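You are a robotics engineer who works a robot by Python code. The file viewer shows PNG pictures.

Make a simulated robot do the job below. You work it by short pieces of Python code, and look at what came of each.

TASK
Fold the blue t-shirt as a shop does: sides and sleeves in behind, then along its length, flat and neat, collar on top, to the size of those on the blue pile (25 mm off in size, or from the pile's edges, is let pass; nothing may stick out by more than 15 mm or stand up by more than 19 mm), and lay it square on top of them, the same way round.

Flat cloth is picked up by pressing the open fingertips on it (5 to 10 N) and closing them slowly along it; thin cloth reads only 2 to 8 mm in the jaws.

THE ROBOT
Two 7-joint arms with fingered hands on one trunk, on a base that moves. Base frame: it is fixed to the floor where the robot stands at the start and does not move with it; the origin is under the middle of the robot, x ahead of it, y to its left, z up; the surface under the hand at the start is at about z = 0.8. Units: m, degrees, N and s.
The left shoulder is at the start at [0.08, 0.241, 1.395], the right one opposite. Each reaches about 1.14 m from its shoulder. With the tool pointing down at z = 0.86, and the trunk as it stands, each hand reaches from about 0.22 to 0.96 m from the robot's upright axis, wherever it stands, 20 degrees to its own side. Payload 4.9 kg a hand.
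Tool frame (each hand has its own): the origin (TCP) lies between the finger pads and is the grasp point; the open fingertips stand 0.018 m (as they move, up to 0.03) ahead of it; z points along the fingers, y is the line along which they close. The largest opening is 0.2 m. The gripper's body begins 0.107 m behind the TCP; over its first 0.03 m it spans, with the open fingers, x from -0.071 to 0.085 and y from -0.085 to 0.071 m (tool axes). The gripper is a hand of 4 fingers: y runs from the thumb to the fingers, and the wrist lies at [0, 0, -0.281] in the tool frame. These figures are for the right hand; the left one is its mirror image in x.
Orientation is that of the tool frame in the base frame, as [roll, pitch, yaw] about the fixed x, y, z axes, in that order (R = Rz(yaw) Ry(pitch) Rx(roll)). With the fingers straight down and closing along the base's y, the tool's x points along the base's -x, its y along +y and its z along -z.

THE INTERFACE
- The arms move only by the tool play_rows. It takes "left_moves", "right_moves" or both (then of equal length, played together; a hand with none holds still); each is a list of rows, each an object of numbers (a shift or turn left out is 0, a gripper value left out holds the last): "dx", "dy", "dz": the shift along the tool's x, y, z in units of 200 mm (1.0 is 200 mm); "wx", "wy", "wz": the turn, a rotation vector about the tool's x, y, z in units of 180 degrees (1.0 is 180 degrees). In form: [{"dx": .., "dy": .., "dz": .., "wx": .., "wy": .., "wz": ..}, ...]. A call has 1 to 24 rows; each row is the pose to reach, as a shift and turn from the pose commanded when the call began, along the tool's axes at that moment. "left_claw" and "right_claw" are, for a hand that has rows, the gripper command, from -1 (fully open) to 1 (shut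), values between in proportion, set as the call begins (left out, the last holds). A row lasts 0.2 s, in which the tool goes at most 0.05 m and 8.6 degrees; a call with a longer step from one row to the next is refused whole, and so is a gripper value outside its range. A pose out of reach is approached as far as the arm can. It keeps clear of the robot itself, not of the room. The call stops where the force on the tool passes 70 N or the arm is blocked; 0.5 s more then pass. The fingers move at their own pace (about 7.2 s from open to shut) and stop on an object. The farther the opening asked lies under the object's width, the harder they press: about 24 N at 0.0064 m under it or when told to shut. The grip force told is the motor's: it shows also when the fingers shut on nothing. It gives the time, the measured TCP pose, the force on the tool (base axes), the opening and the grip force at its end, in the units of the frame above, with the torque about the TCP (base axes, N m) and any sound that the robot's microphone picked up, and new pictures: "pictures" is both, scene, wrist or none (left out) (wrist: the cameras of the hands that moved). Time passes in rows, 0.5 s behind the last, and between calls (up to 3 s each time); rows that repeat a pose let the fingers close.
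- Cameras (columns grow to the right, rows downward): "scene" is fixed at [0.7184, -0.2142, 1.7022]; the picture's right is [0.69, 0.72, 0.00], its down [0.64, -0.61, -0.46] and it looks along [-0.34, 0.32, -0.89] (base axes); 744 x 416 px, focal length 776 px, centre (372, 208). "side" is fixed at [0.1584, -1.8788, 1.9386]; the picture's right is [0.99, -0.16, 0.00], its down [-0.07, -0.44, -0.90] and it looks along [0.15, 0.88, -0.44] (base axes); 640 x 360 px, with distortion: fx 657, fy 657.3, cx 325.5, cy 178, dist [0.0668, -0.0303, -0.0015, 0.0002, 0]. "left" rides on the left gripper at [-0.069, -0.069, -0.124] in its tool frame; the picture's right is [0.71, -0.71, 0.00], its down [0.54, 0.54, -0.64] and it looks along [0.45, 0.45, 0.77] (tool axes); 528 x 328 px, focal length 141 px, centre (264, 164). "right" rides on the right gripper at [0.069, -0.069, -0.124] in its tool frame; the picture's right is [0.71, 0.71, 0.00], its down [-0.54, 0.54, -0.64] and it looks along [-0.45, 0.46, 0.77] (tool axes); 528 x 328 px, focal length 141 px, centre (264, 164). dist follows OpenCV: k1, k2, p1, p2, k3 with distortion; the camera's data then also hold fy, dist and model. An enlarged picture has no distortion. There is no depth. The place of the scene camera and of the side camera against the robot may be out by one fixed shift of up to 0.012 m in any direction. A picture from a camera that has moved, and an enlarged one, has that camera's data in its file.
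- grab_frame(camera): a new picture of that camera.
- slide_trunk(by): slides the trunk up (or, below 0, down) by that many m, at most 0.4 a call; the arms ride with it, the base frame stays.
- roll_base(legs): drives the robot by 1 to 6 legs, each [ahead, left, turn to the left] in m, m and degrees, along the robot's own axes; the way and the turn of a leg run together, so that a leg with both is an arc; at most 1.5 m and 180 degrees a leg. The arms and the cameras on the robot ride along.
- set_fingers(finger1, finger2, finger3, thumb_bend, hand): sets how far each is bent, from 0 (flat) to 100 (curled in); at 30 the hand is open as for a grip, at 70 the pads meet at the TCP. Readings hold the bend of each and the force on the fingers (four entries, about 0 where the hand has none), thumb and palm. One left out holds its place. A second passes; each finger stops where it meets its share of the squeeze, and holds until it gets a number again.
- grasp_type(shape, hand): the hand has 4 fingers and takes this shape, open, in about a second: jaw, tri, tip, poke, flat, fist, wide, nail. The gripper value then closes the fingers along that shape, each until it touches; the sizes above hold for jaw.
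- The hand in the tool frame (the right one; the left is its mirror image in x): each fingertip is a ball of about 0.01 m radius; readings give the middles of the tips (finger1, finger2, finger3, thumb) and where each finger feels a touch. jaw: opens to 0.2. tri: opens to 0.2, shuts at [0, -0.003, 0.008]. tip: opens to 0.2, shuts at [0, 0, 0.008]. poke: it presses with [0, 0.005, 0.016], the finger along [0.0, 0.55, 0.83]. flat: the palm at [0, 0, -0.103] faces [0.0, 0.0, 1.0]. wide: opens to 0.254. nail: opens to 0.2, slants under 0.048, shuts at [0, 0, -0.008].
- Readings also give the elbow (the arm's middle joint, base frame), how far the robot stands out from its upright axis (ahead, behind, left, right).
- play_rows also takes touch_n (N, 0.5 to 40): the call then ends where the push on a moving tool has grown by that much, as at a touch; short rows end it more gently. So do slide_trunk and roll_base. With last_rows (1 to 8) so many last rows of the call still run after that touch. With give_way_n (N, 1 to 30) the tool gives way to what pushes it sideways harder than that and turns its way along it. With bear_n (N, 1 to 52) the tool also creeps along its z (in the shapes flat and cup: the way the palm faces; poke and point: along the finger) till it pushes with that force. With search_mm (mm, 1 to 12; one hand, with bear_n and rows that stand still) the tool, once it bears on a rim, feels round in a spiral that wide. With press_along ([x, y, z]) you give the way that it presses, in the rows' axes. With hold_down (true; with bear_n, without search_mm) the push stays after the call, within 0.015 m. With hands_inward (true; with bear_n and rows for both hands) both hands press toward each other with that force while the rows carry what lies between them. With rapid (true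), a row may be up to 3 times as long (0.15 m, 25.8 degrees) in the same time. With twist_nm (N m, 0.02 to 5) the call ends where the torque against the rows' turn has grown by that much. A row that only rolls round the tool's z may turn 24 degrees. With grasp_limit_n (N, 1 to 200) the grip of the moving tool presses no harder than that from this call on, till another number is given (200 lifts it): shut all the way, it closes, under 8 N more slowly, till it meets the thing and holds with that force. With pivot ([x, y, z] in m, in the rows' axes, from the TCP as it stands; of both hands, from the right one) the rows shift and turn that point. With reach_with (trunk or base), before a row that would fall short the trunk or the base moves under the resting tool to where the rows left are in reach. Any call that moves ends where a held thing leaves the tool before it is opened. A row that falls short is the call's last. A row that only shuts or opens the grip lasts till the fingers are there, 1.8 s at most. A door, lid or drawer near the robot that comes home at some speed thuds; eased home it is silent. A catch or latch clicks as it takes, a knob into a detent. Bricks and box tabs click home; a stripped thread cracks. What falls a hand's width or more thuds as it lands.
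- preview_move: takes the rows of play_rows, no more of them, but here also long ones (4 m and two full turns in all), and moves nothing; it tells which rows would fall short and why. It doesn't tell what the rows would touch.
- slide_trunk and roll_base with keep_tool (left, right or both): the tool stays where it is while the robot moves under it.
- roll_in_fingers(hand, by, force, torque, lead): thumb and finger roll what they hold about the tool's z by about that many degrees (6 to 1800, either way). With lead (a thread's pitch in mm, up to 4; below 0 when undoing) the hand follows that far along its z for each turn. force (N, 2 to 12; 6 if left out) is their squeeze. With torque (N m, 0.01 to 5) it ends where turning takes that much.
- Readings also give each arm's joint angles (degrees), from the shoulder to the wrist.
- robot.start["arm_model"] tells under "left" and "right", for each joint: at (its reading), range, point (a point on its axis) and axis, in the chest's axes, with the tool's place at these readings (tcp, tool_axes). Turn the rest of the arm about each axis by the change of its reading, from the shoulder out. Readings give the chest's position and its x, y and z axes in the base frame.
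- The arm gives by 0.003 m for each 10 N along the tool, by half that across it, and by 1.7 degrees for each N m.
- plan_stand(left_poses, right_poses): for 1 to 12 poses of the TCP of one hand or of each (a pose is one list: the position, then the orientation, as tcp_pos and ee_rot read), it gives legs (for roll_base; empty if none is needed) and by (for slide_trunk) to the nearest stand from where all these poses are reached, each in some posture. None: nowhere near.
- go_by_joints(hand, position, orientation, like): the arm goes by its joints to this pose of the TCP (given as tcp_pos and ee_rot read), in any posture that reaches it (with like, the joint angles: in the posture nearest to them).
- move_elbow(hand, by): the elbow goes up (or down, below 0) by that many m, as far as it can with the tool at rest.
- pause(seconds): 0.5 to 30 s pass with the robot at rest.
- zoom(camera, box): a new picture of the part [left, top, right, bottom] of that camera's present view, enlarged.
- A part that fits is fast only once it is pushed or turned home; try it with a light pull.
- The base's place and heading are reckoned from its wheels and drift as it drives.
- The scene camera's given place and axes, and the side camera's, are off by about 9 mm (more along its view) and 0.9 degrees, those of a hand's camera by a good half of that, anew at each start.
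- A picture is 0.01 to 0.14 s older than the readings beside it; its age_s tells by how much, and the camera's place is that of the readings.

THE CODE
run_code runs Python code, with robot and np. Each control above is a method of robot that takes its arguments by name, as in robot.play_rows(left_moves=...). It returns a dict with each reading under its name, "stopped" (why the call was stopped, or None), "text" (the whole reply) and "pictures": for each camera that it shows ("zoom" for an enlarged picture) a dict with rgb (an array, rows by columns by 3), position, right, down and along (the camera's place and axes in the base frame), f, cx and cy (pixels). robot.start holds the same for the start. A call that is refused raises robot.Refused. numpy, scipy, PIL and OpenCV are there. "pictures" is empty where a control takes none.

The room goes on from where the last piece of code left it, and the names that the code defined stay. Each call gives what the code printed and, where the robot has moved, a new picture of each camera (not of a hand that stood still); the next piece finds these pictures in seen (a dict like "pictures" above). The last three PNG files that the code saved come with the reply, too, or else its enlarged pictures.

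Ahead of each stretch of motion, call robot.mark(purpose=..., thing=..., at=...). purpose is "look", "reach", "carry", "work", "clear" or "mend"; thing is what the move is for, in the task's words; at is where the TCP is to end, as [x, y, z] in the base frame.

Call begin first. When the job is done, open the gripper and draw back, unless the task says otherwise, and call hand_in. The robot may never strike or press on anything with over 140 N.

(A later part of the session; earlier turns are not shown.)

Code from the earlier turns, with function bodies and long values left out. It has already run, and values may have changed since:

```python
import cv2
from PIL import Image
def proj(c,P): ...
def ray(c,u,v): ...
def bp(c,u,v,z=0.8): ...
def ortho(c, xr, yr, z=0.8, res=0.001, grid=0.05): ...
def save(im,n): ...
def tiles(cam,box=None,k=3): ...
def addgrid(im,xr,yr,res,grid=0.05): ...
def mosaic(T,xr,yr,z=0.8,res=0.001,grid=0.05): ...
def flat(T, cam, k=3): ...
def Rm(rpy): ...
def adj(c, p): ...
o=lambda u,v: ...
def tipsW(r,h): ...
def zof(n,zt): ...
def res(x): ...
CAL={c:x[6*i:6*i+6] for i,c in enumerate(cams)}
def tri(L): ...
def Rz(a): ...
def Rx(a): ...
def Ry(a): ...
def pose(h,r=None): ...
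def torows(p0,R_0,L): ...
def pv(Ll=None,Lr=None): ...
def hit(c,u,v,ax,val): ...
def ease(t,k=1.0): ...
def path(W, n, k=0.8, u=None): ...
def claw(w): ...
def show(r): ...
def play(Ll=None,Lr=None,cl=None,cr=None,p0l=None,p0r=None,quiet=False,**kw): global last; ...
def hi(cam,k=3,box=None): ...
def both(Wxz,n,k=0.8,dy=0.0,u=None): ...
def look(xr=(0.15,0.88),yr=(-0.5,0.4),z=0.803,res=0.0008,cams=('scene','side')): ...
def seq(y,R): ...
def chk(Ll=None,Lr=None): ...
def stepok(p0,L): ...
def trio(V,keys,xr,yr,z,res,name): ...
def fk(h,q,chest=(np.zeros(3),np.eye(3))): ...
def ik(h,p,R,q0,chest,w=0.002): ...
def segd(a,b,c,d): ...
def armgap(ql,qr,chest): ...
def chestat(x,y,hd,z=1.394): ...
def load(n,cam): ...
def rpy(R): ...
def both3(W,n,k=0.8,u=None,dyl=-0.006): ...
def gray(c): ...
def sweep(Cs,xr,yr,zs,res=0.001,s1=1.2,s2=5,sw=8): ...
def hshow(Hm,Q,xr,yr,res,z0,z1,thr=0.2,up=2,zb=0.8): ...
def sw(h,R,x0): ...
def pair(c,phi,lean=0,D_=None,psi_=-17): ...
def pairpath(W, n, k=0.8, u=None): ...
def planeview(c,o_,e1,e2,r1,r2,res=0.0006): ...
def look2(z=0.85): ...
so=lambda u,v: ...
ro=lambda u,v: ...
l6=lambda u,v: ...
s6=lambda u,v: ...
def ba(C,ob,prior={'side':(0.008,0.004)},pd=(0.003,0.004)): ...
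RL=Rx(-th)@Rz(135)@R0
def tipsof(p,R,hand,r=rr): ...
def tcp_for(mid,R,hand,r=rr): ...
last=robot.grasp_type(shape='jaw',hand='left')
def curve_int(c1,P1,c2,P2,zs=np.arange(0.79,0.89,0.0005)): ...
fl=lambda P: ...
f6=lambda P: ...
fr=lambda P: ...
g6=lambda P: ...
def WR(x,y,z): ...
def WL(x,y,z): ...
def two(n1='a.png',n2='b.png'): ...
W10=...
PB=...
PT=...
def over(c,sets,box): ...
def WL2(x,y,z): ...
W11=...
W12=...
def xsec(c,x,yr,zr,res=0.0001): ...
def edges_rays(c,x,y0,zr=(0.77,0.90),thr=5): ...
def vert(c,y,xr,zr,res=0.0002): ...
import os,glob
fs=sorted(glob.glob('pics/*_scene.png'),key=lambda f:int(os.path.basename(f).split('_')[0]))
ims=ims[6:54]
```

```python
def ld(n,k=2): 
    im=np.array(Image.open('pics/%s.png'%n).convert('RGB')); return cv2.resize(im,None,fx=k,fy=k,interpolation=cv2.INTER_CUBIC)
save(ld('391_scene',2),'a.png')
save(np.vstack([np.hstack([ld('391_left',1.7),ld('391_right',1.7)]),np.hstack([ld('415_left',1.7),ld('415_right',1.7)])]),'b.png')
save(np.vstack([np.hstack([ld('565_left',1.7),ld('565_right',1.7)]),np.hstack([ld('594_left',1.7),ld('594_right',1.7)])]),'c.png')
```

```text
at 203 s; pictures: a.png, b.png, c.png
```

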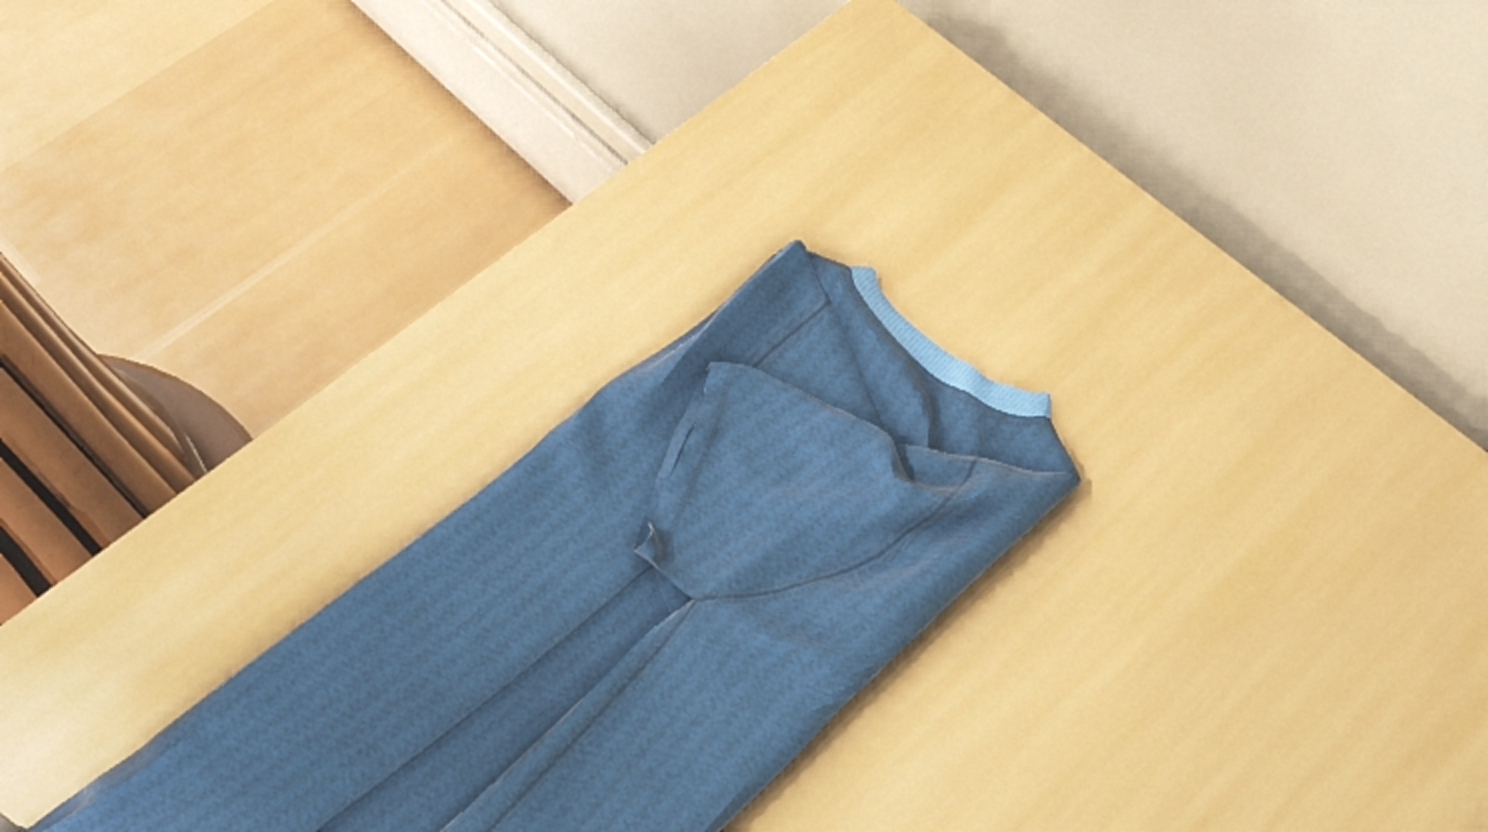

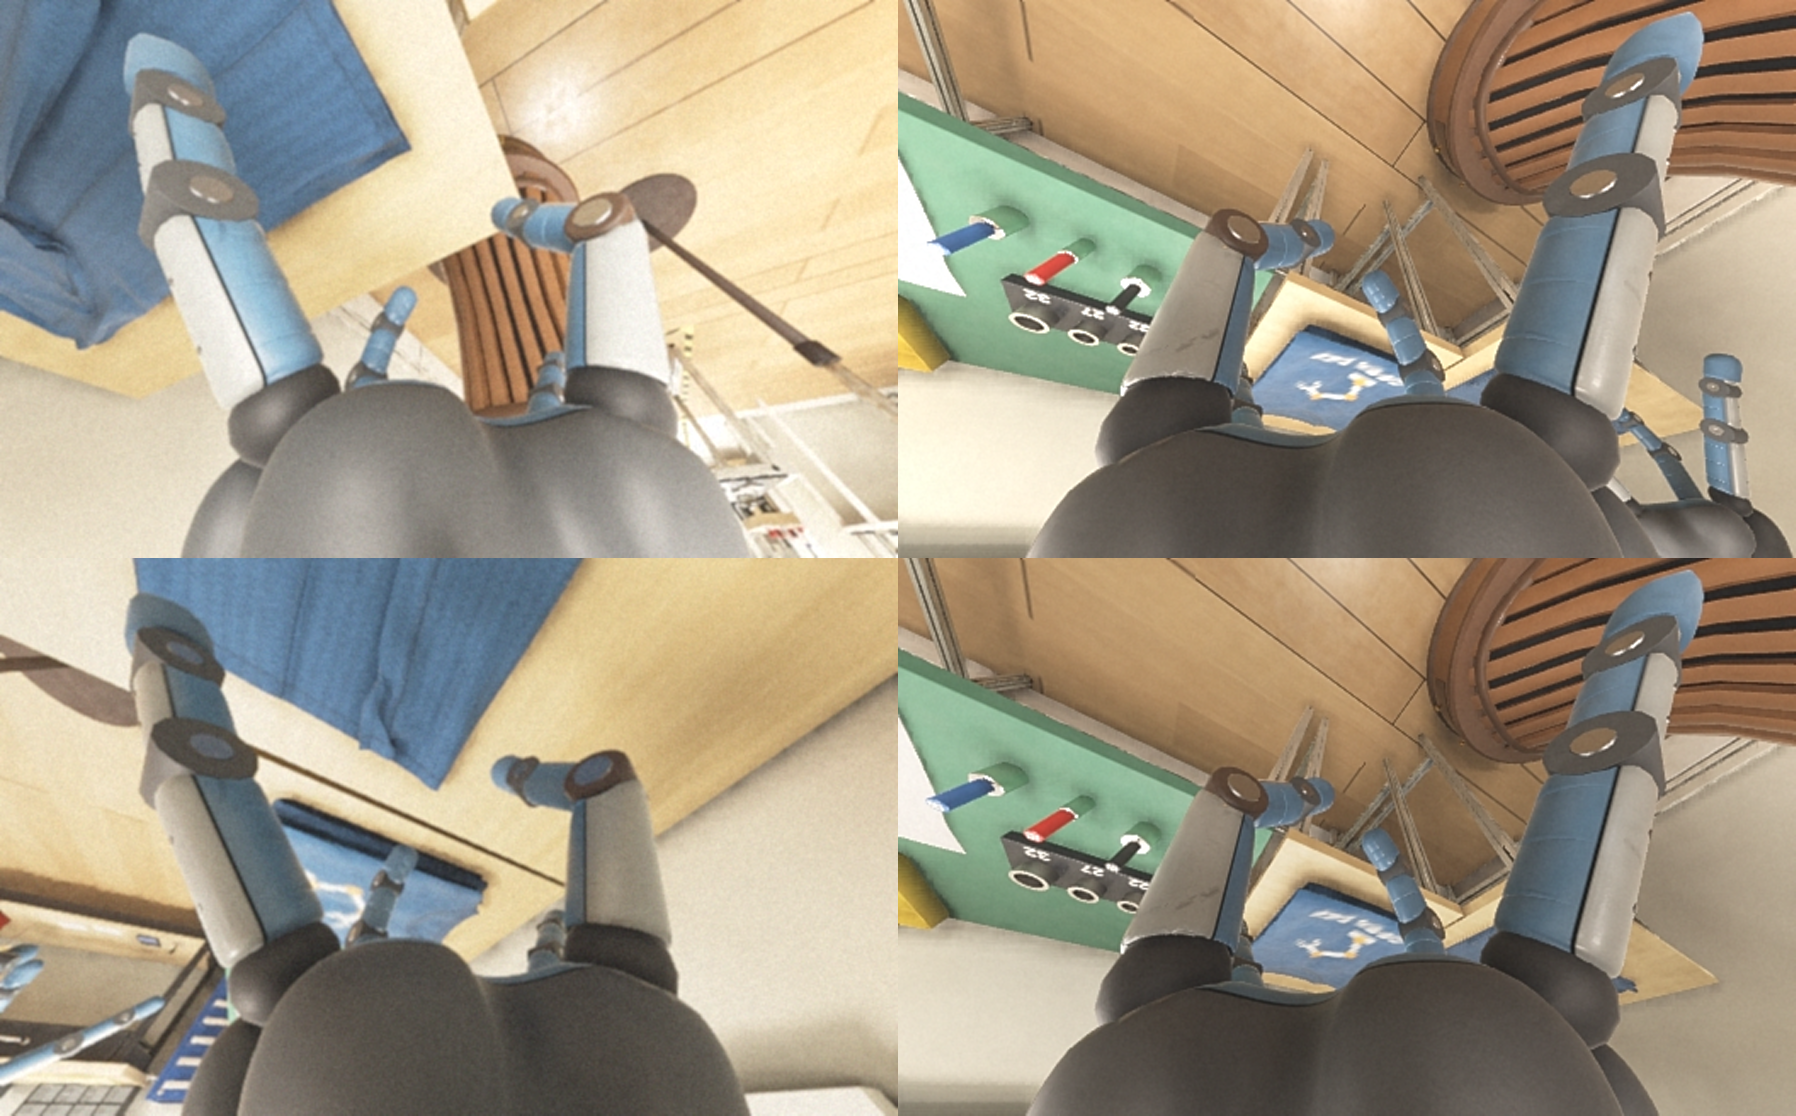

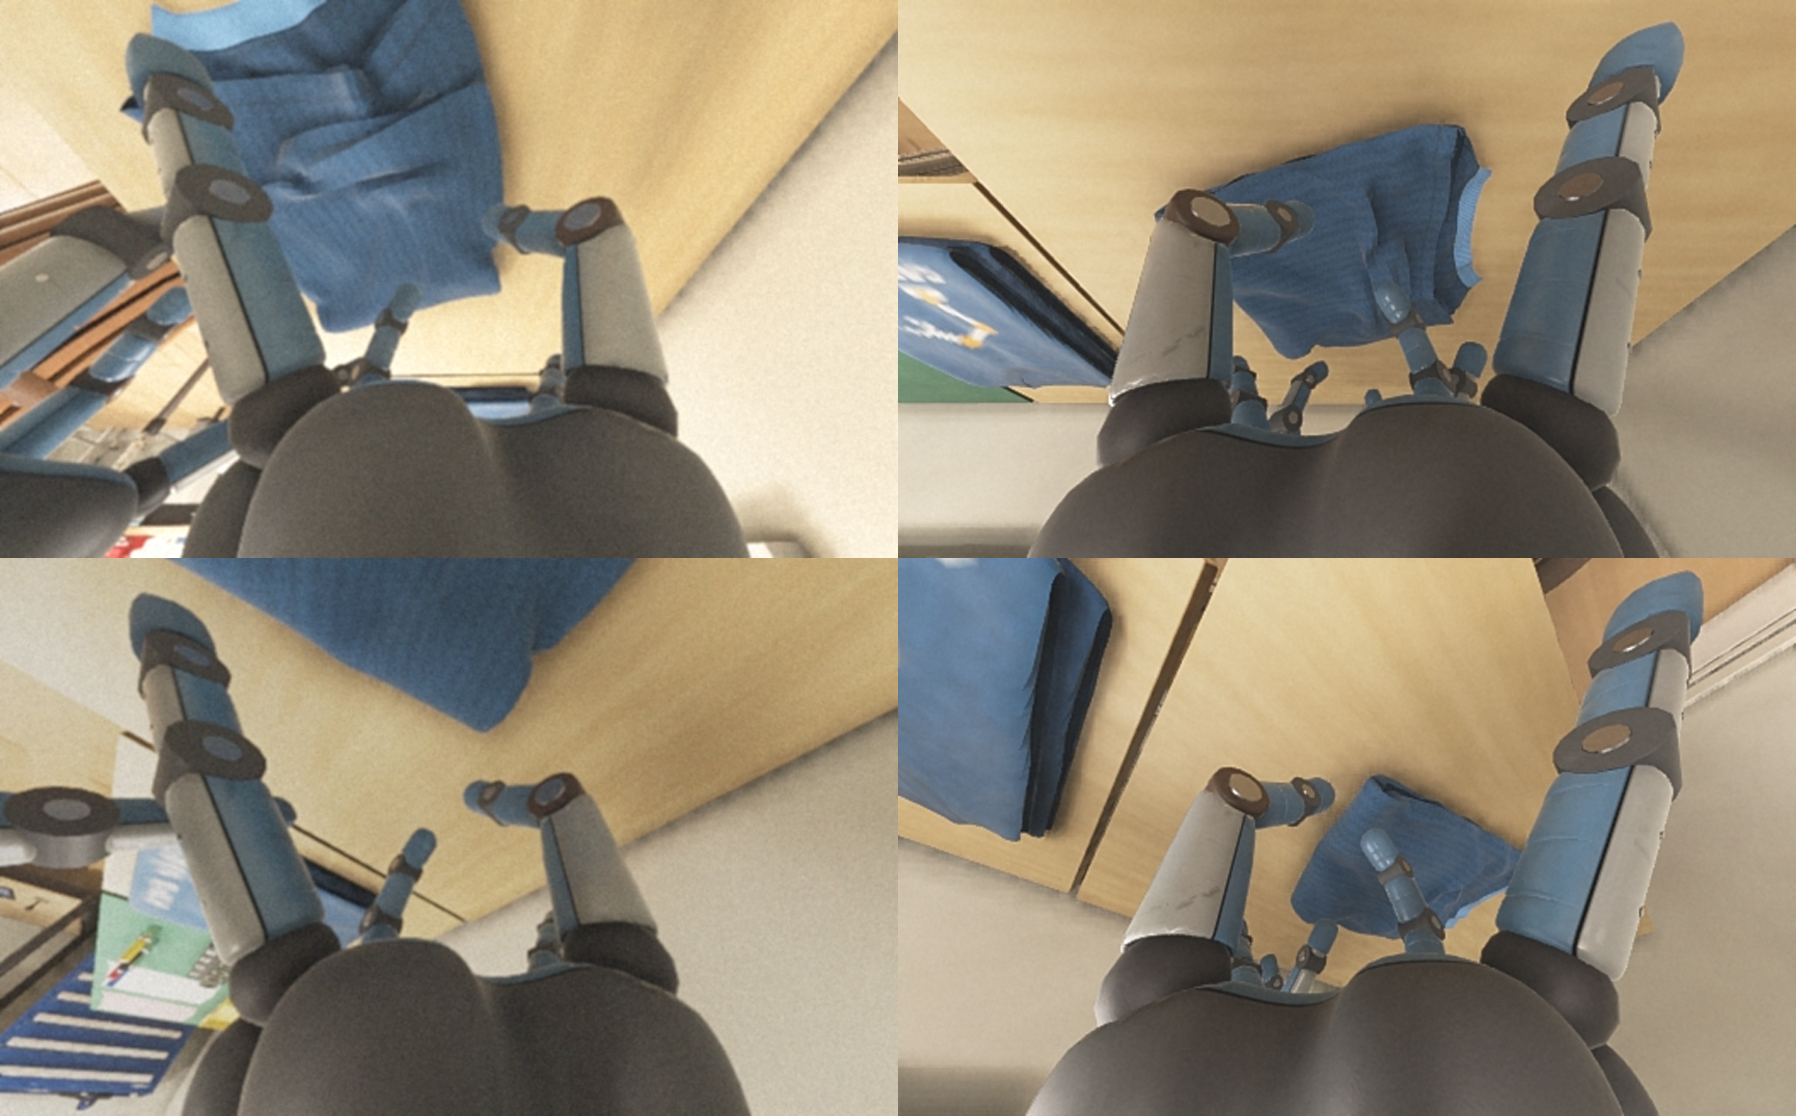

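```python
def aty(c,uv,y):
    d=ray(c,*uv); t=(y-c['position'][1])/d[1]; return np.round(c['position']+t*d,4)
print('+y ridge from right cam')
for q in fr([(700,175),(760,160),(900,155),(1050,163),(1130,175),(1300,174)]): print([aty(W12['right'],q,y) for y in (-0.53,-0.545,-0.56)])
print('+y crest from left cam')
for q in fl([(1100,398),(1200,390),(1300,384),(800,375),(600,440)]): print([aty(W12['left'],q,y) for y in (-0.53,-0.545,-0.56)])
print('-y ridge from left cam')
for q in fl([(700,168),(780,152),(850,158),(1000,172),(1150,166),(1250,175)]): print([aty(W12['left'],q,y) for y in (-0.77,-0.785,-0.795)])
print('-y crest from right cam')
for q in fr([(1420,420),(1250,445),(1100,465),(800,462)]): print([aty(W12['right'],q,y) for y in (-0.77,-0.785,-0.795)])
for a,b in [((1108,313),(918,251)),((968,271),(992,331)),((1265,302),(755,276)),((392,398),(1437,255))]:
    print(tri([(W12['left'],fl([a])[0]),(W12['right'],fr([b])[0])]))
print('neck bump',[aty(W12['left'],fl([(800,254)])[0],y) for y in (-0.62,-0.635,-0.65)])
```

```text
+y ridge from right cam
[array([ 0.403 , -0.53  ,  0.8713]), array([ 0.4103, -0.545 ,  0.8749]), array([ 0.4176, -0.56  ,  0.8785])]
[array([ 0.4327, -0.53  ,  0.8785]), array([ 0.439 , -0.545 ,  0.8819]), array([ 0.4452, -0.56  ,  0.8852])]
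[array([ 0.4992, -0.53  ,  0.8809]), array([ 0.503 , -0.545 ,  0.8841]), array([ 0.5067, -0.56  ,  0.8874])]
[array([ 0.5701, -0.53  ,  0.8771]), array([ 0.5712, -0.545 ,  0.8805]), array([ 0.5722, -0.56  ,  0.8839])]
[array([ 0.6082, -0.53  ,  0.8713]), array([ 0.6079, -0.545 ,  0.8749]), array([ 0.6075, -0.56  ,  0.8785])]
[array([ 0.6897, -0.53  ,  0.8718]), array([ 0.6863, -0.545 ,  0.8754]), array([ 0.6829, -0.56  ,  0.879 ])]
+y crest from left cam
[array([ 0.5547, -0.53  ,  0.8805]), array([ 0.5492, -0.545 ,  0.8722]), array([ 0.5437, -0.56  ,  0.864 ])]
[array([ 0.5337, -0.53  ,  0.8825]), array([ 0.5263, -0.545 ,  0.8744]), array([ 0.5188, -0.56  ,  0.8664])]
[array([ 0.5129, -0.53  ,  0.884 ]), array([ 0.5034, -0.545 ,  0.8761]), array([ 0.494 , -0.56  ,  0.8682])]
[array([ 0.6192, -0.53  ,  0.8859]), array([ 0.6197, -0.545 ,  0.8782]), array([ 0.6202, -0.56  ,  0.8704])]
[array([ 0.6637, -0.53  ,  0.8696]), array([ 0.6684, -0.545 ,  0.8604]), array([ 0.6731, -0.56  ,  0.8511])]
-y ridge from left cam
[array([ 0.6738, -0.77  ,  0.8733]), array([ 0.6761, -0.785 ,  0.8697]), array([ 0.6776, -0.795 ,  0.8674])]
[array([ 0.6354, -0.77  ,  0.8809]), array([ 0.6362, -0.785 ,  0.8776]), array([ 0.6368, -0.795 ,  0.8754])]
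[array([ 0.6023, -0.77  ,  0.878 ]), array([ 0.6018, -0.785 ,  0.8746]), array([ 0.6015, -0.795 ,  0.8724])]
[array([ 0.5306, -0.77  ,  0.8713]), array([ 0.5275, -0.785 ,  0.8676]), array([ 0.5255, -0.795 ,  0.8652])]
[array([ 0.4599, -0.77  ,  0.8741]), array([ 0.4541, -0.785 ,  0.8706]), array([ 0.4502, -0.795 ,  0.8682])]
[array([ 0.4117, -0.77  ,  0.8697]), array([ 0.4042, -0.785 ,  0.866 ]), array([ 0.3991, -0.795 ,  0.8636])]
-y crest from right cam
[array([ 0.6665, -0.77  ,  0.8748]), array([ 0.6602, -0.785 ,  0.8834]), array([ 0.656 , -0.795 ,  0.8892])]
[array([ 0.6297, -0.77  ,  0.8685]), array([ 0.6268, -0.785 ,  0.8777]), array([ 0.6249, -0.795 ,  0.8839])]
[array([ 0.5964, -0.77  ,  0.8633]), array([ 0.5966, -0.785 ,  0.873 ]), array([ 0.5968, -0.795 ,  0.8795])]
[array([ 0.5295, -0.77  ,  0.8643]), array([ 0.5359, -0.785 ,  0.8739]), array([ 0.5403, -0.795 ,  0.8803])]
(array([ 0.52411483, -0.61804038,  0.86280682]), [array([ 0.4, -0.2]), array([0.3, 0.2])])
(array([ 0.55940139, -0.67698138,  0.85513539]), [array([ 1.4, -0.5]), array([1.6, 0.6])])
(array([ 0.4664168 , -0.63474779,  0.85925528]), [array([ 1.9, -1.7]), array([1.6, 1.6])])
(array([ 0.73982018, -0.58472349,  0.84974824]), [array([-0.6, -0.5]), array([-0.4,  0.3])])
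neck bump [array([ 0.6217, -0.62  ,  0.8819]), array([ 0.6222, -0.635 ,  0.8767]), array([ 0.6227, -0.65  ,  0.8715])]
at 203 s; pictures: none, as the robot has not moved
```

```python
RL3=Rz(1.5)@RL
def WL3(x,y,z): return (tcp_for([x,y,z],RL3,'left'),RL3)
Wl=[pose('left'),WL3(0.597,-0.482,0.827),WL3(0.596,-0.499,0.830),WL3(0.596,-0.510,0.842),WL3(0.596,-0.521,0.849)]
La=path(Wl,11,u=[0,0.38,0.6,0.8,1])
Lb=path([La[-1],WL3(0.596,-0.508,0.853),WL3(0.585,-0.483,0.852),WL(0.535,-0.468,0.84)],8,u=[0,0.25,0.55,1])
if chk(La+Lb):
    robot.mark(purpose='work',thing='left side of the blue t-shirt, push it in flush with the pile',at=[float(v) for v in La[-1][0]])
    play(La+Lb,None,touch_n=9)
    W13=two()
    save(over(W13['left'],[(PB,(255,0,0)),(PT,(255,255,0)),(PB+[0,-.01,0],(0,255,0))],[800,420,2400,1320]),'a.png')
```

```text
every row is in reach

left p [0.5348, -0.5187, 0.8725] rot [161.7, -17.4, -42.1] F [0.7, 0.0, 1.7] w 0.1492 g 0.0 
   ff [0.1, 0.0, 0.0, 0.1, 0.1, 0.0] tips [[-0.0851, 0.0005, 0.0079], [-0.0002, 0.0837, 0.0077], [0.0842, 0.0009, 0.0087], [0.0001, -0.085, 0.0087]] 
   q [32.0, 77.9, -111.3, 85.4, 90.2, -45.0, -71.3] elbow [0.361, -0.054, 1.291]
right p [0.5978, -0.7885, 0.8973] rot [161.4, 17.9, -138.3] F [-0.4, 0.6, 0.7] w 0.1511 g 0.0 
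   ff [0.1, 0.0, 0.1, 0.0, 0.0, 0.0] tips [[0.085, 0.0, 0.0087], [-0.0002, 0.0849, 0.0084], [-0.0844, 0.0001, 0.0097], [-0.0001, -0.0845, 0.0076]] 
   q [27.3, 68.4, -79.2, 39.8, 93.9, -80.5, -139.0] elbow [0.186, -0.87, 1.242]
t 211.5 stopped None base [-0.192, -0.3824, -12.1] chest [-0.1821, -0.385, 1.3994]
at 212 s; pictures: scene, left, side, b.png, a.png
```

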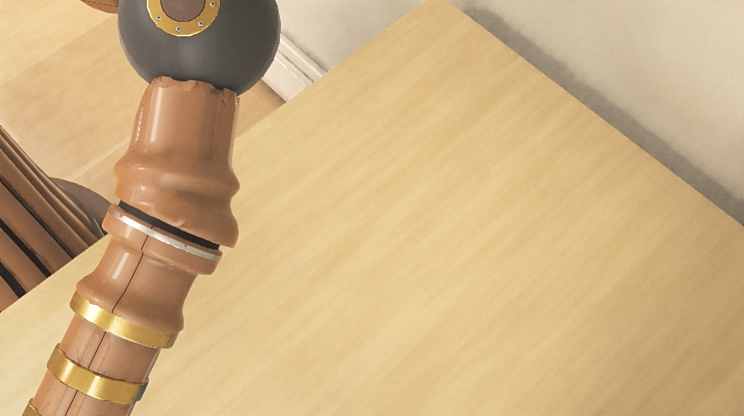

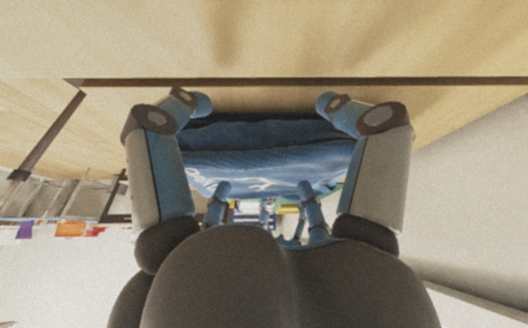

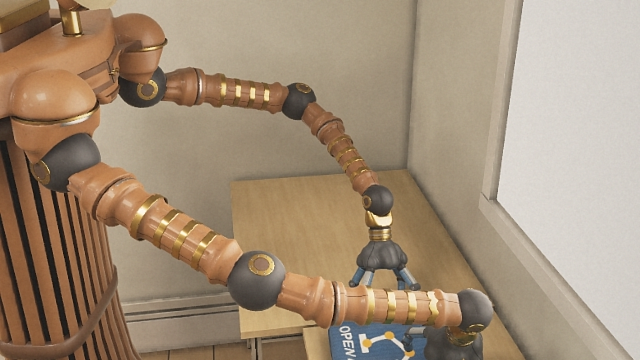

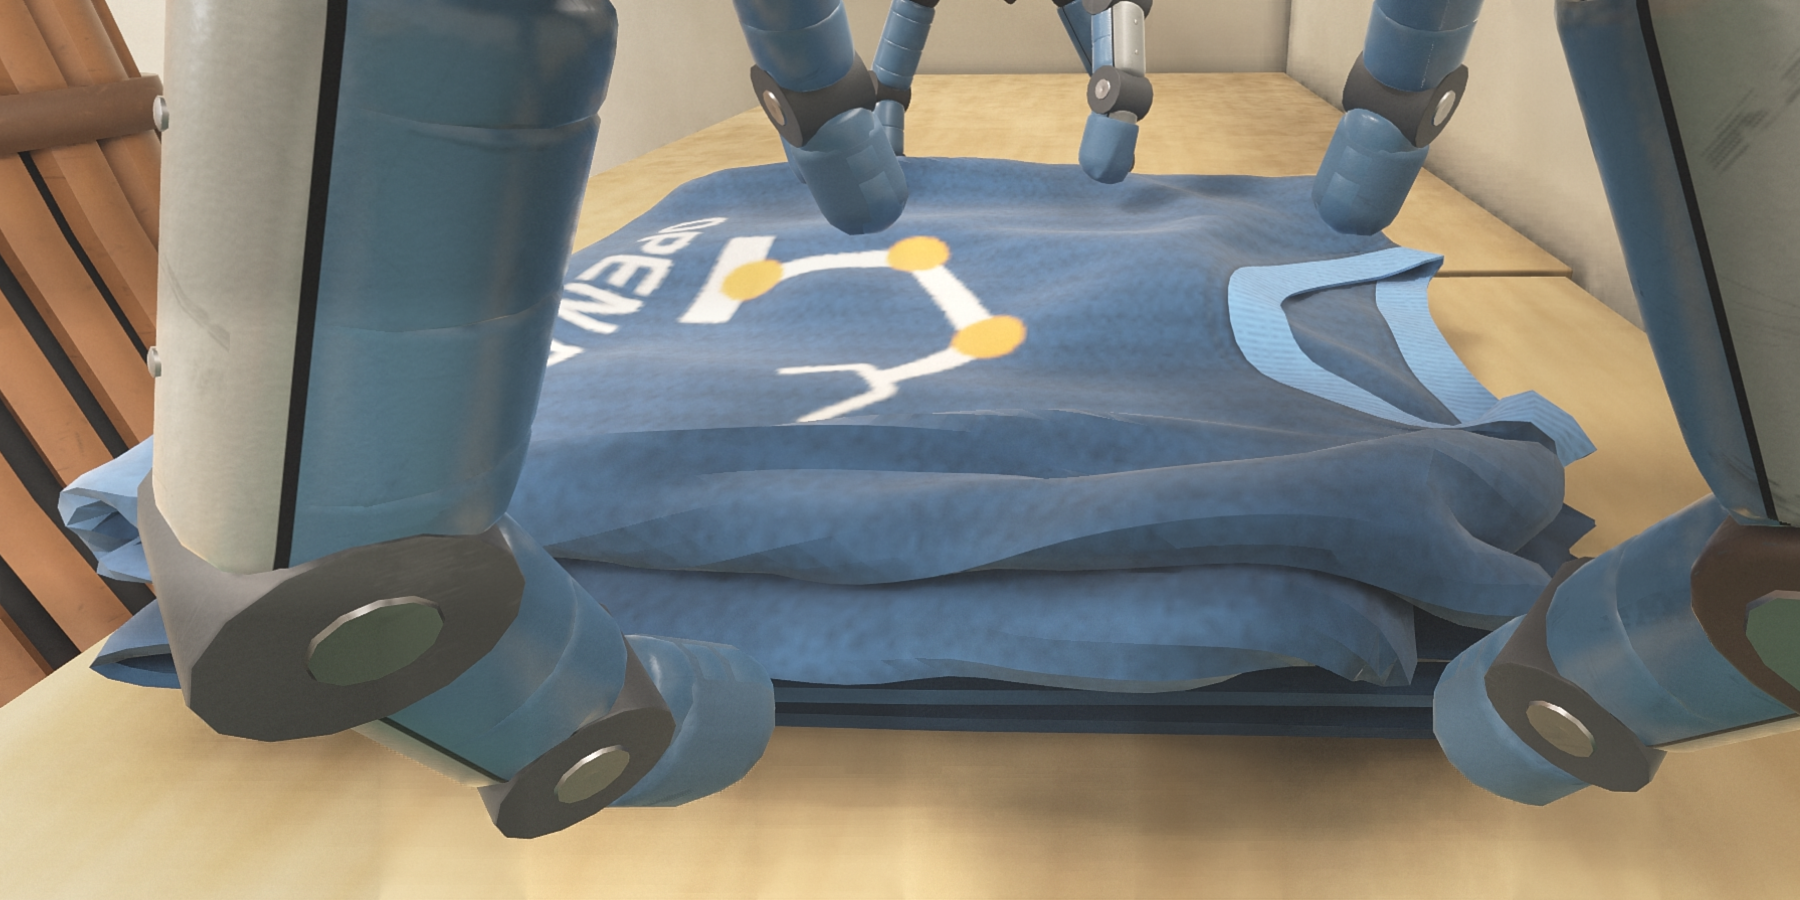

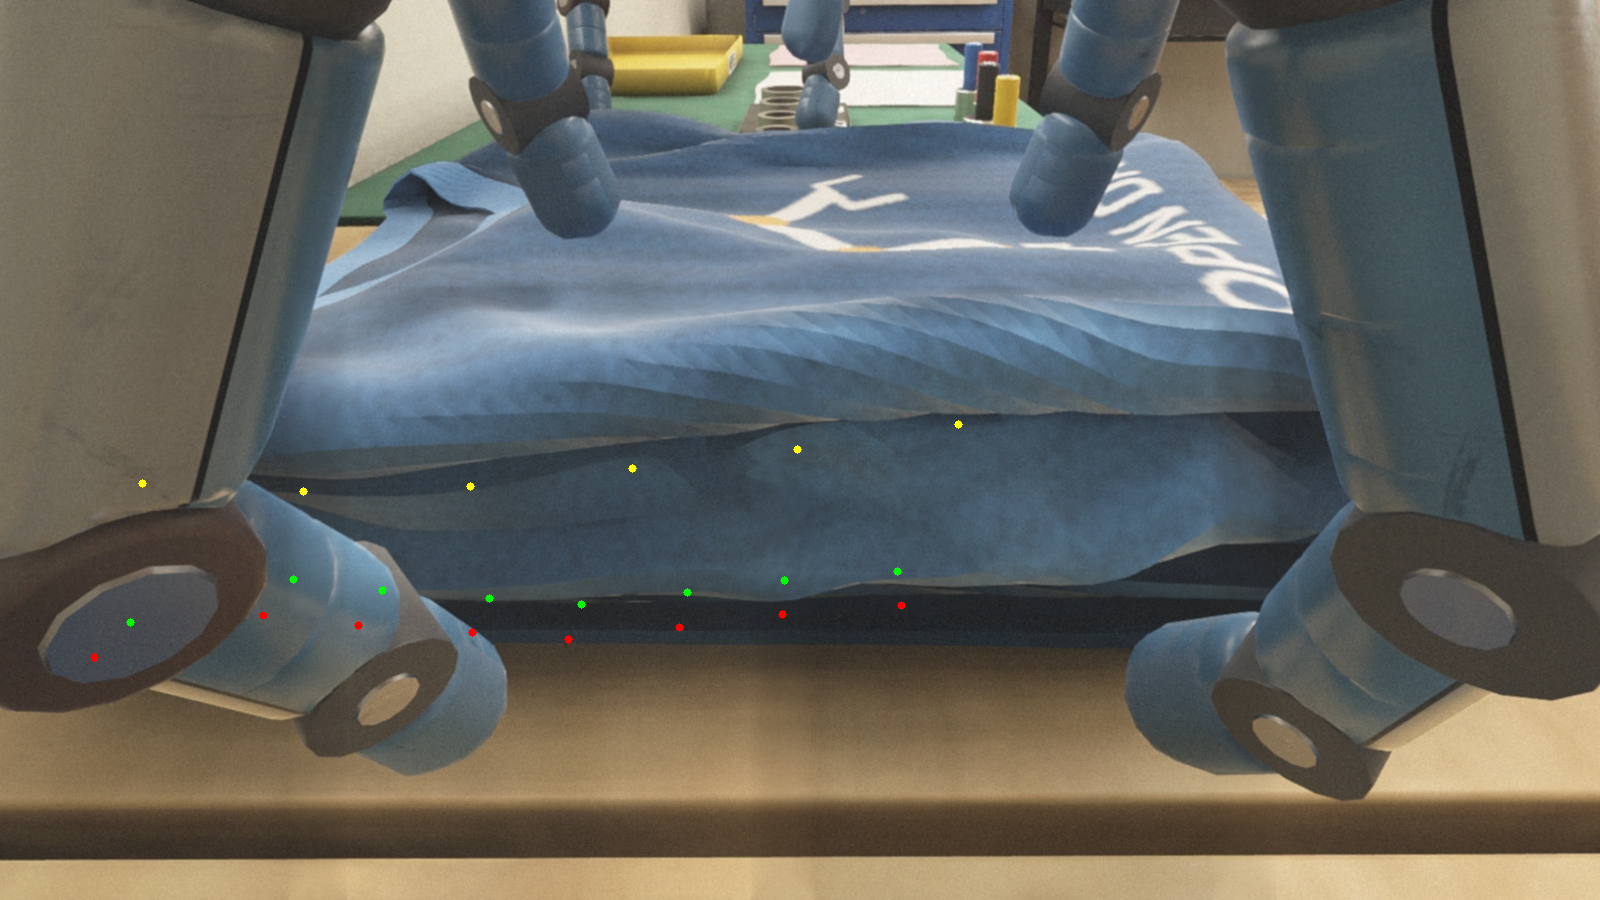

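```python
import json
print(open('pics/415_left.json').read()[:600])
def ldc(n):
    j=json.load(open('pics/%s.json'%n)); c={k:(np.array(v,float) if isinstance(v,list) else v) for k,v in j.items()}
    c['rgb']=np.array(Image.open('pics/%s.png'%n).convert('RGB')); return c
print([os.path.basename(f)[:-4] for f in sorted(glob.glob('pics/*_left.png'),key=lambda f:int(os.path.basename(f).split('_')[0]))])
```

```text
{"position": [0.4976, -0.2903, 1.0543], "right": [0.8662, 0.4998, 0.0011], "down": [0.383, -0.6652, 0.6408], "along": [0.321, -0.5546, -0.7677], "f": 141.0, "cx": 264.0, "cy": 164.0, "age_s": 0.045}
['000_left', '001_left', '066_left', '072_left', '096_left', '098_left', '103_left', '106_left', '122_left', '128_left', '131_left', '142_left', '175_left', '209_left', '215_left', '219_left', '264_left', '270_left', '303_left', '337_left', '345_left', '351_left', '387_left', '389_left', '391_left', '415_left', '428_left', '436_left', '454_left', '472_left', '509_left', '565_left', '594_left', '601_left', '607_left', '611_left', '637_left', '656_left', '681_left', '706_left', '731_left', '762_left', '869_left', '923_left', '979_left', '1001_left', '1031_left', '1065_left', '1095_left', '1125_left']
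at 212 s; pictures: none, as the robot has not moved
```

```python
A=[ortho(adj(ldc('391_scene'),CAL['scene']),(0.3,0.8),(-0.5,0.35),z=0.81,res=0.001),ortho(adj(ldc('415_left'),CAL['left']),(0.3,0.8),(-0.5,0.35),z=0.81,res=0.001)]
B=[ortho(adj(ldc('391_left'),CAL['left']),(0.3,0.8),(-0.5,0.35),z=0.81,res=0.001),ortho(adj(ldc('391_side'),CAL['side']),(0.3,0.8),(-0.5,0.35),z=0.81,res=0.001)]
save(np.vstack([np.hstack(A),np.hstack(B)]),'a.png')
A=[ortho(adj(ldc(n),CAL[n.split('_')[1]]),(0.3,0.85),(-0.45,0.2),z=0.82,res=0.001) for n in ('565_right','565_left','594_right','594_side','594_scene','601_right')]
save(np.vstack([np.hstack(A[:3]),np.hstack(A[3:])]),'b.png')
```

```text
at 212 s; pictures: a.png, b.png
```

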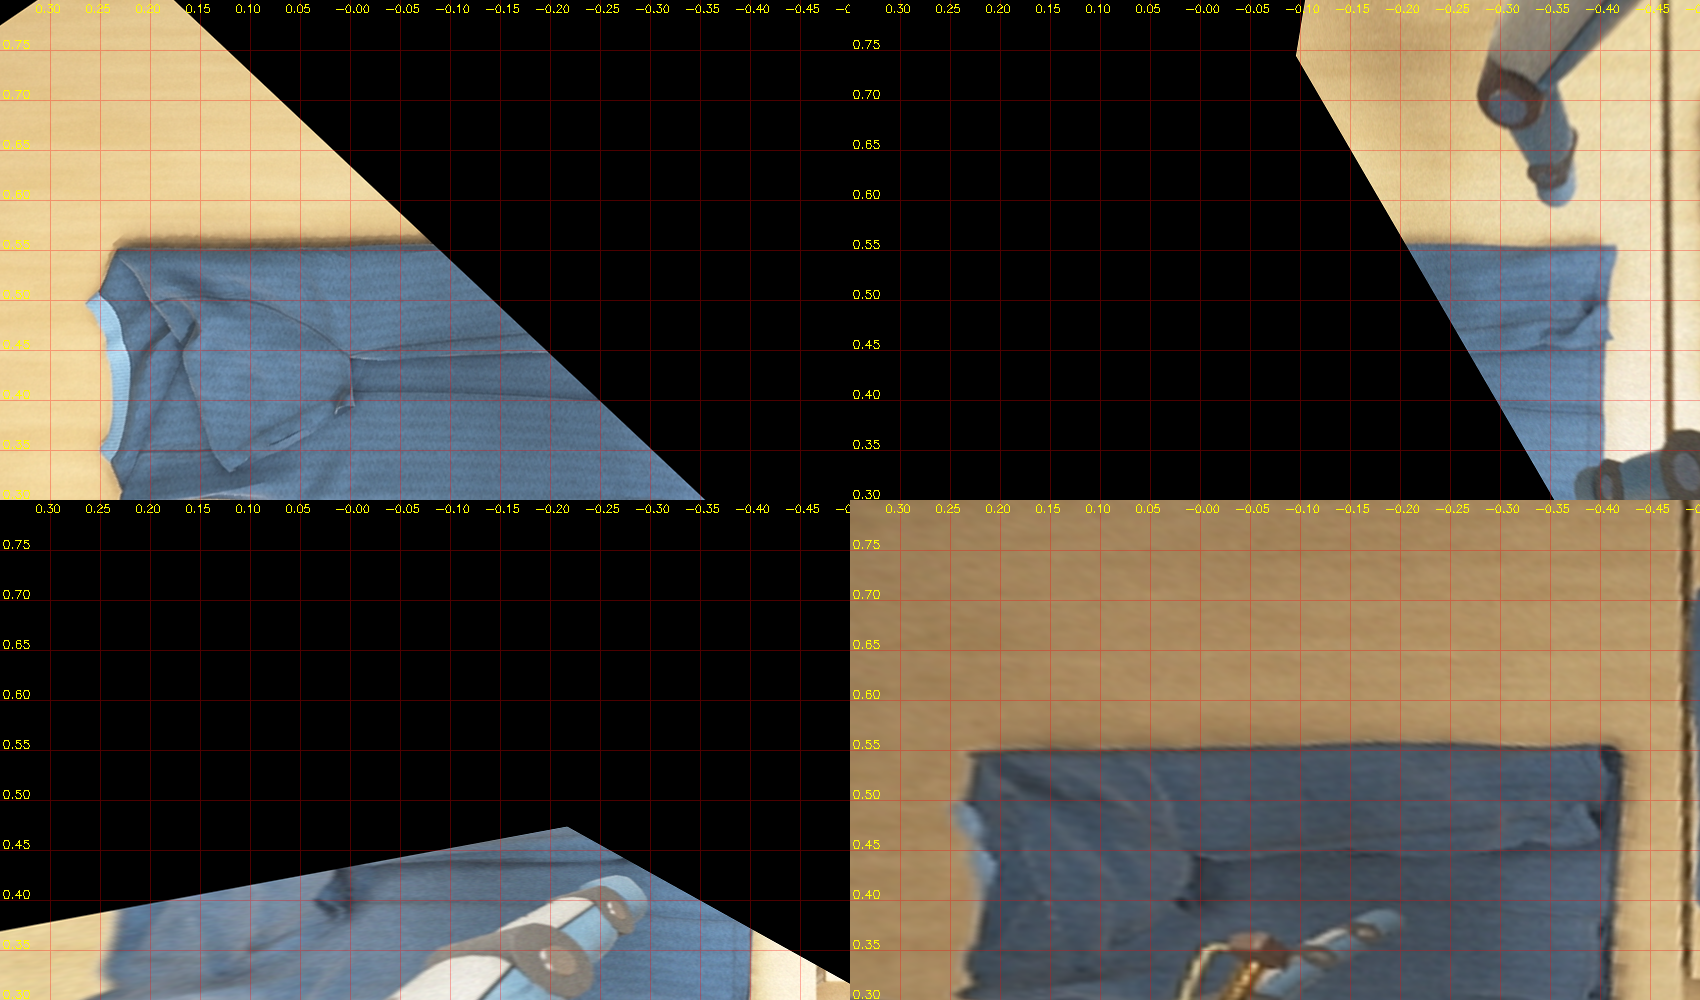

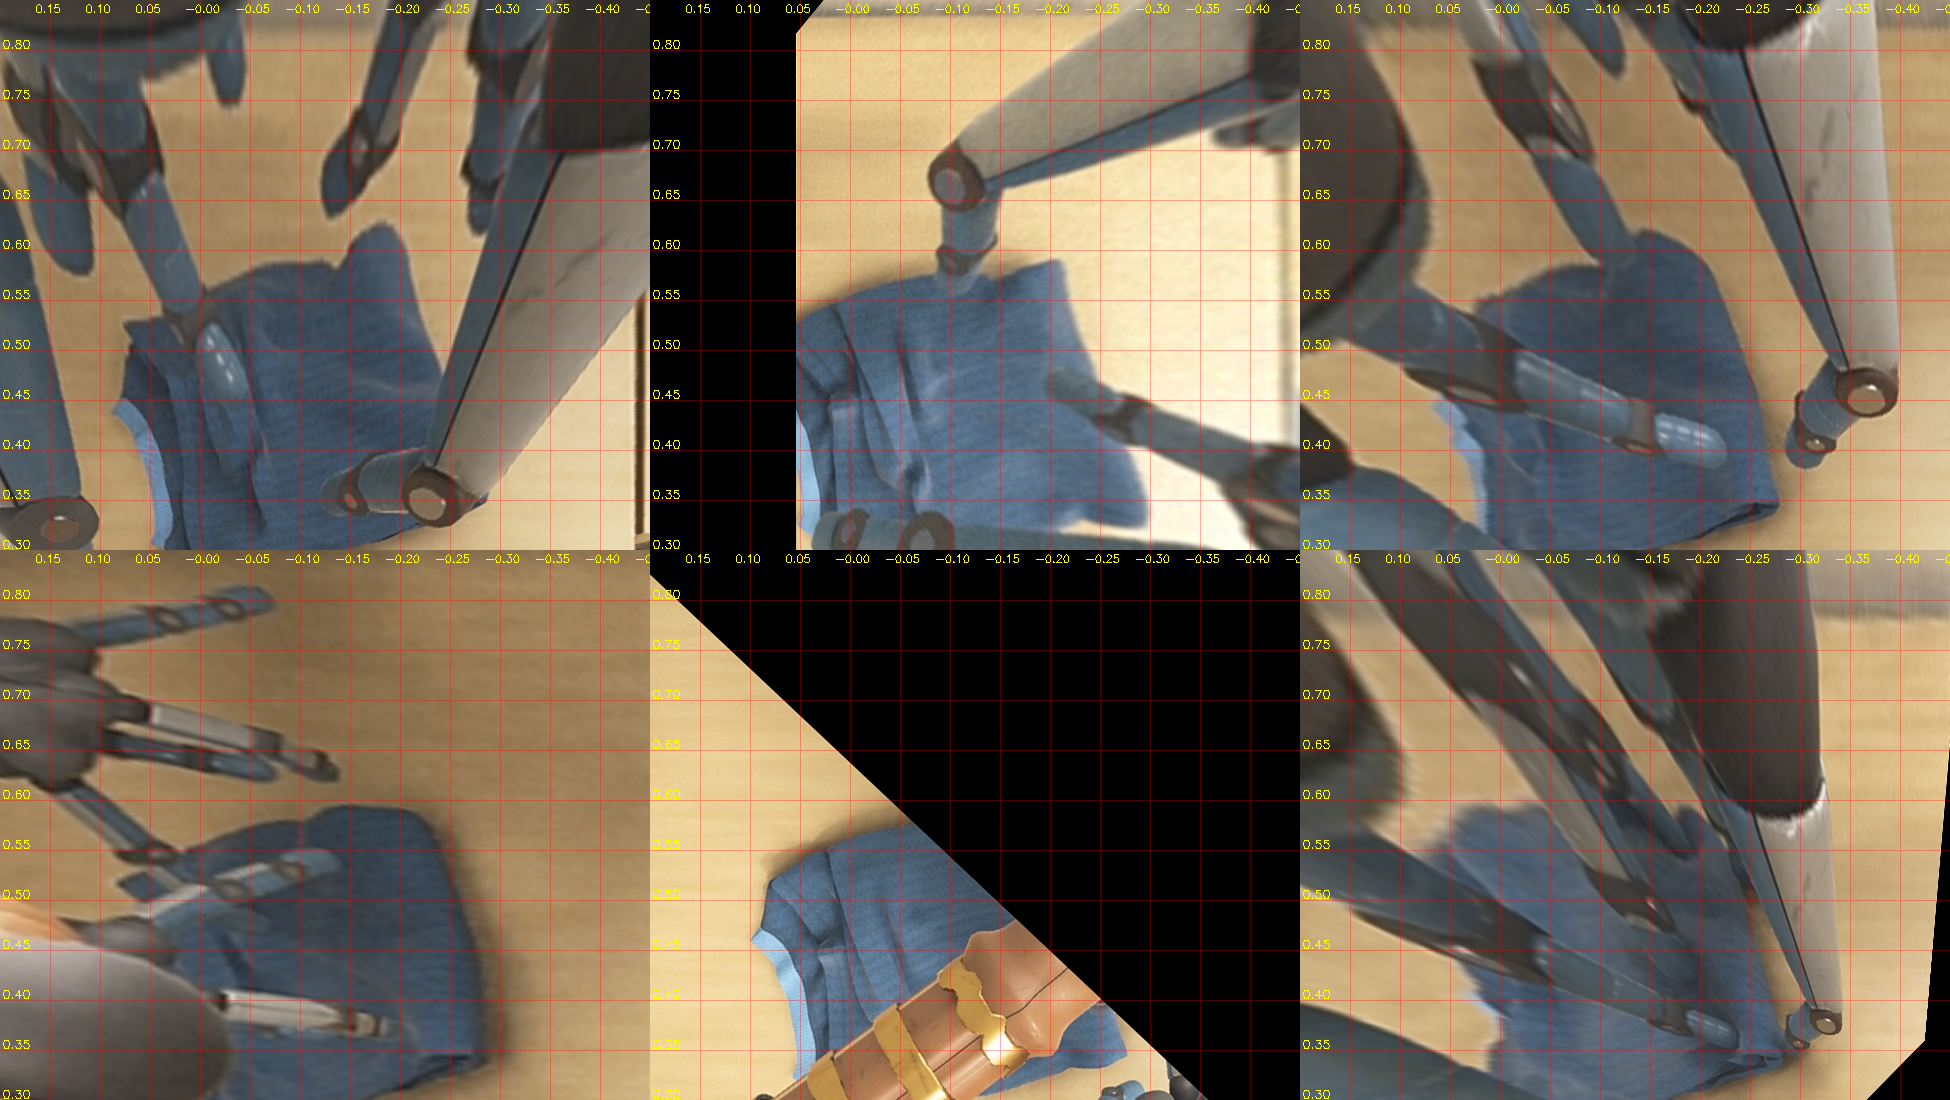

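```python
A=[ortho(adj(ldc(n),CAL[n.split('_')[1]]),(0.2,0.62),(-0.5,0.32),z=0.808,res=0.001) for n in ('391_scene','391_side','391_left','415_left')]
save(np.vstack([np.hstack(A[:2]),np.hstack(A[2:])]),'a.png')
```

```text
at 212 s; pictures: a.png
```

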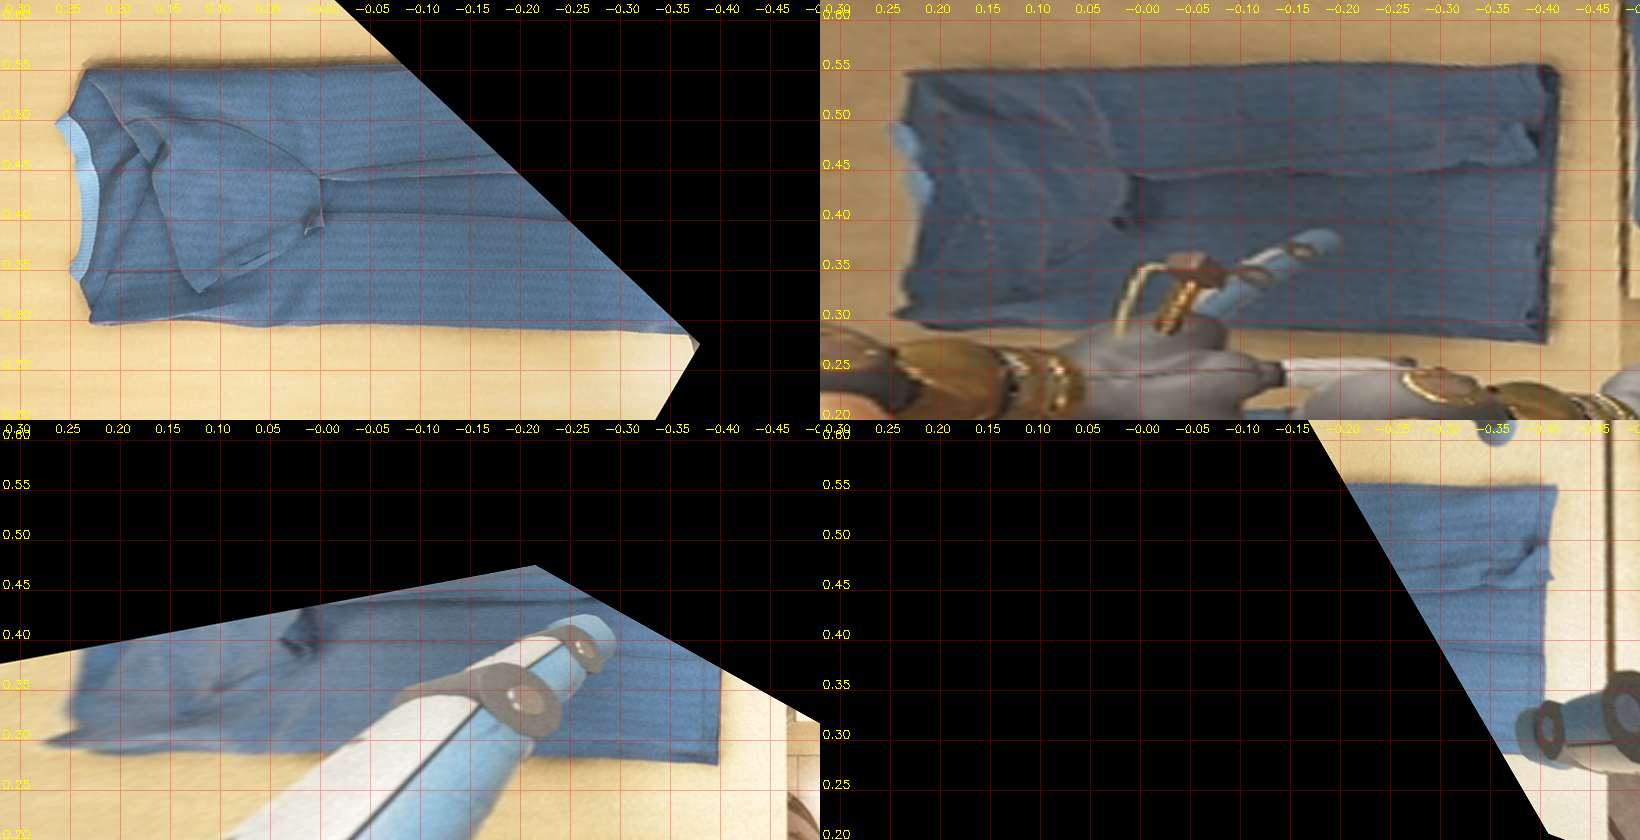

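```python
r2=0.085/2+0.01
def WLs(x,y,z,r=r2,R=RL): return (tcp_for([x,y,z],R,'left',r),R)
print(np.round(tipsof(*WLs(0.5,-0.541,0.86),'left',r2),3))
La=path([pose('left'),WLs(0.52,-0.485,0.895),WLs(0.502,-0.53,0.905),WLs(0.50,-0.541,0.895)],11,u=[0,0.45,0.8,1])
for p,R in La: print(np.round(tipsof(p,R,'left',0.085)[0],3),np.round(tipsof(p,R,'left',r2)[0],3),np.round(tipsof(p,R,'left',r2)[1],3))
```

```text
[[ 0.463 -0.541  0.86 ]
 [ 0.463 -0.608  0.891]
 [ 0.537 -0.608  0.891]
 [ 0.537 -0.541  0.86 ]]
[ 0.474 -0.467  0.845] [ 0.497 -0.488  0.855] [ 0.497 -0.555  0.886]
[ 0.472 -0.466  0.854] [ 0.495 -0.487  0.864] [ 0.495 -0.554  0.895]
[ 0.469 -0.465  0.865] [ 0.492 -0.486  0.875] [ 0.492 -0.553  0.907]
[ 0.465 -0.464  0.876] [ 0.488 -0.485  0.886] [ 0.488 -0.552  0.918]
[ 0.46  -0.464  0.885] [ 0.483 -0.485  0.894] [ 0.483 -0.552  0.926]
[ 0.454 -0.473  0.89 ] [ 0.477 -0.494  0.9  ] [ 0.477 -0.562  0.931]
[ 0.446 -0.494  0.894] [ 0.469 -0.515  0.904] [ 0.469 -0.582  0.935]
[ 0.442 -0.509  0.895] [ 0.465 -0.53   0.905] [ 0.465 -0.597  0.936]
[ 0.441 -0.515  0.893] [ 0.464 -0.536  0.902] [ 0.464 -0.604  0.934]
[ 0.44  -0.519  0.888] [ 0.463 -0.54   0.898] [ 0.463 -0.607  0.929]
[ 0.44  -0.52   0.885] [ 0.463 -0.541  0.895] [ 0.463 -0.608  0.926]
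at 212 s; pictures: none, as the robot has not moved
```

```python
robot.mark(purpose='reach',thing='left edge of the blue t-shirt, to press it flat',at=[float(v) for v in La[-1][0]])
play(La,None,cl=claw(0.085),quiet=True)
Lp=[WLs(0.50,-0.541,z) for z in (0.888,0.881,0.875,0.87,0.866,0.863,0.860,0.857,0.854,0.851)]
robot.mark(purpose='work',thing='left edge of the blue t-shirt, press it flat',at=[float(v) for v in Lp[-1][0]])
play(Lp,None,touch_n=6)
print(np.round(pose('left')[0]+np.array(last['left_fingertips'])@pose('left')[1].T,4))
W14=two()
```

```text
left p [0.5002, -0.5713, 0.8818] rot [162.0, -17.2, -42.1] F [0.3, 1.1, 4.9] w 0.0842 g 0.0 
   ff [0.0, 0.0, 0.1, 0.0, 0.0, 0.1] tips [[-0.0523, 0.0003, 0.008], [-0.0001, 0.0516, 0.0082], [0.0517, -0.0001, 0.0081], [-0.0001, -0.0524, 0.0081]] 
   q [27.2, 78.9, -111.4, 88.0, 86.0, -44.5, -61.7] elbow [0.37, -0.089, 1.299]
right p [0.5977, -0.7887, 0.8972] rot [161.4, 17.9, -138.3] F [-0.1, 0.9, 2.6] w 0.1511 g 0.2 
   ff [0.0, 0.0, 0.1, 0.0, 0.0, 0.0] tips [[0.085, 0.0, 0.0087], [-0.0002, 0.0849, 0.0084], [-0.0844, 0.0001, 0.0097], [-0.0001, -0.0845, 0.0076]] 
   q [27.2, 68.4, -79.2, 39.6, 93.9, -80.4, -139.1] elbow [0.186, -0.87, 1.242]
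t 216.9 stopped stopped in row 10 (left hand): the force on the tool changed by as much as was asked; the commanded pose now lies on the row's line, as far along as the tool got base [-0.192, -0.3824, -12.1] chest [-0.1826, -0.3853, 1.3999]
[[ 0.4629 -0.5413  0.8592]
 [ 0.4637 -0.6079  0.8896]
 [ 0.5369 -0.6077  0.8897]
 [ 0.5371 -0.5409  0.8589]]
at 217 s; pictures: scene, left, side, a.png, b.png
```

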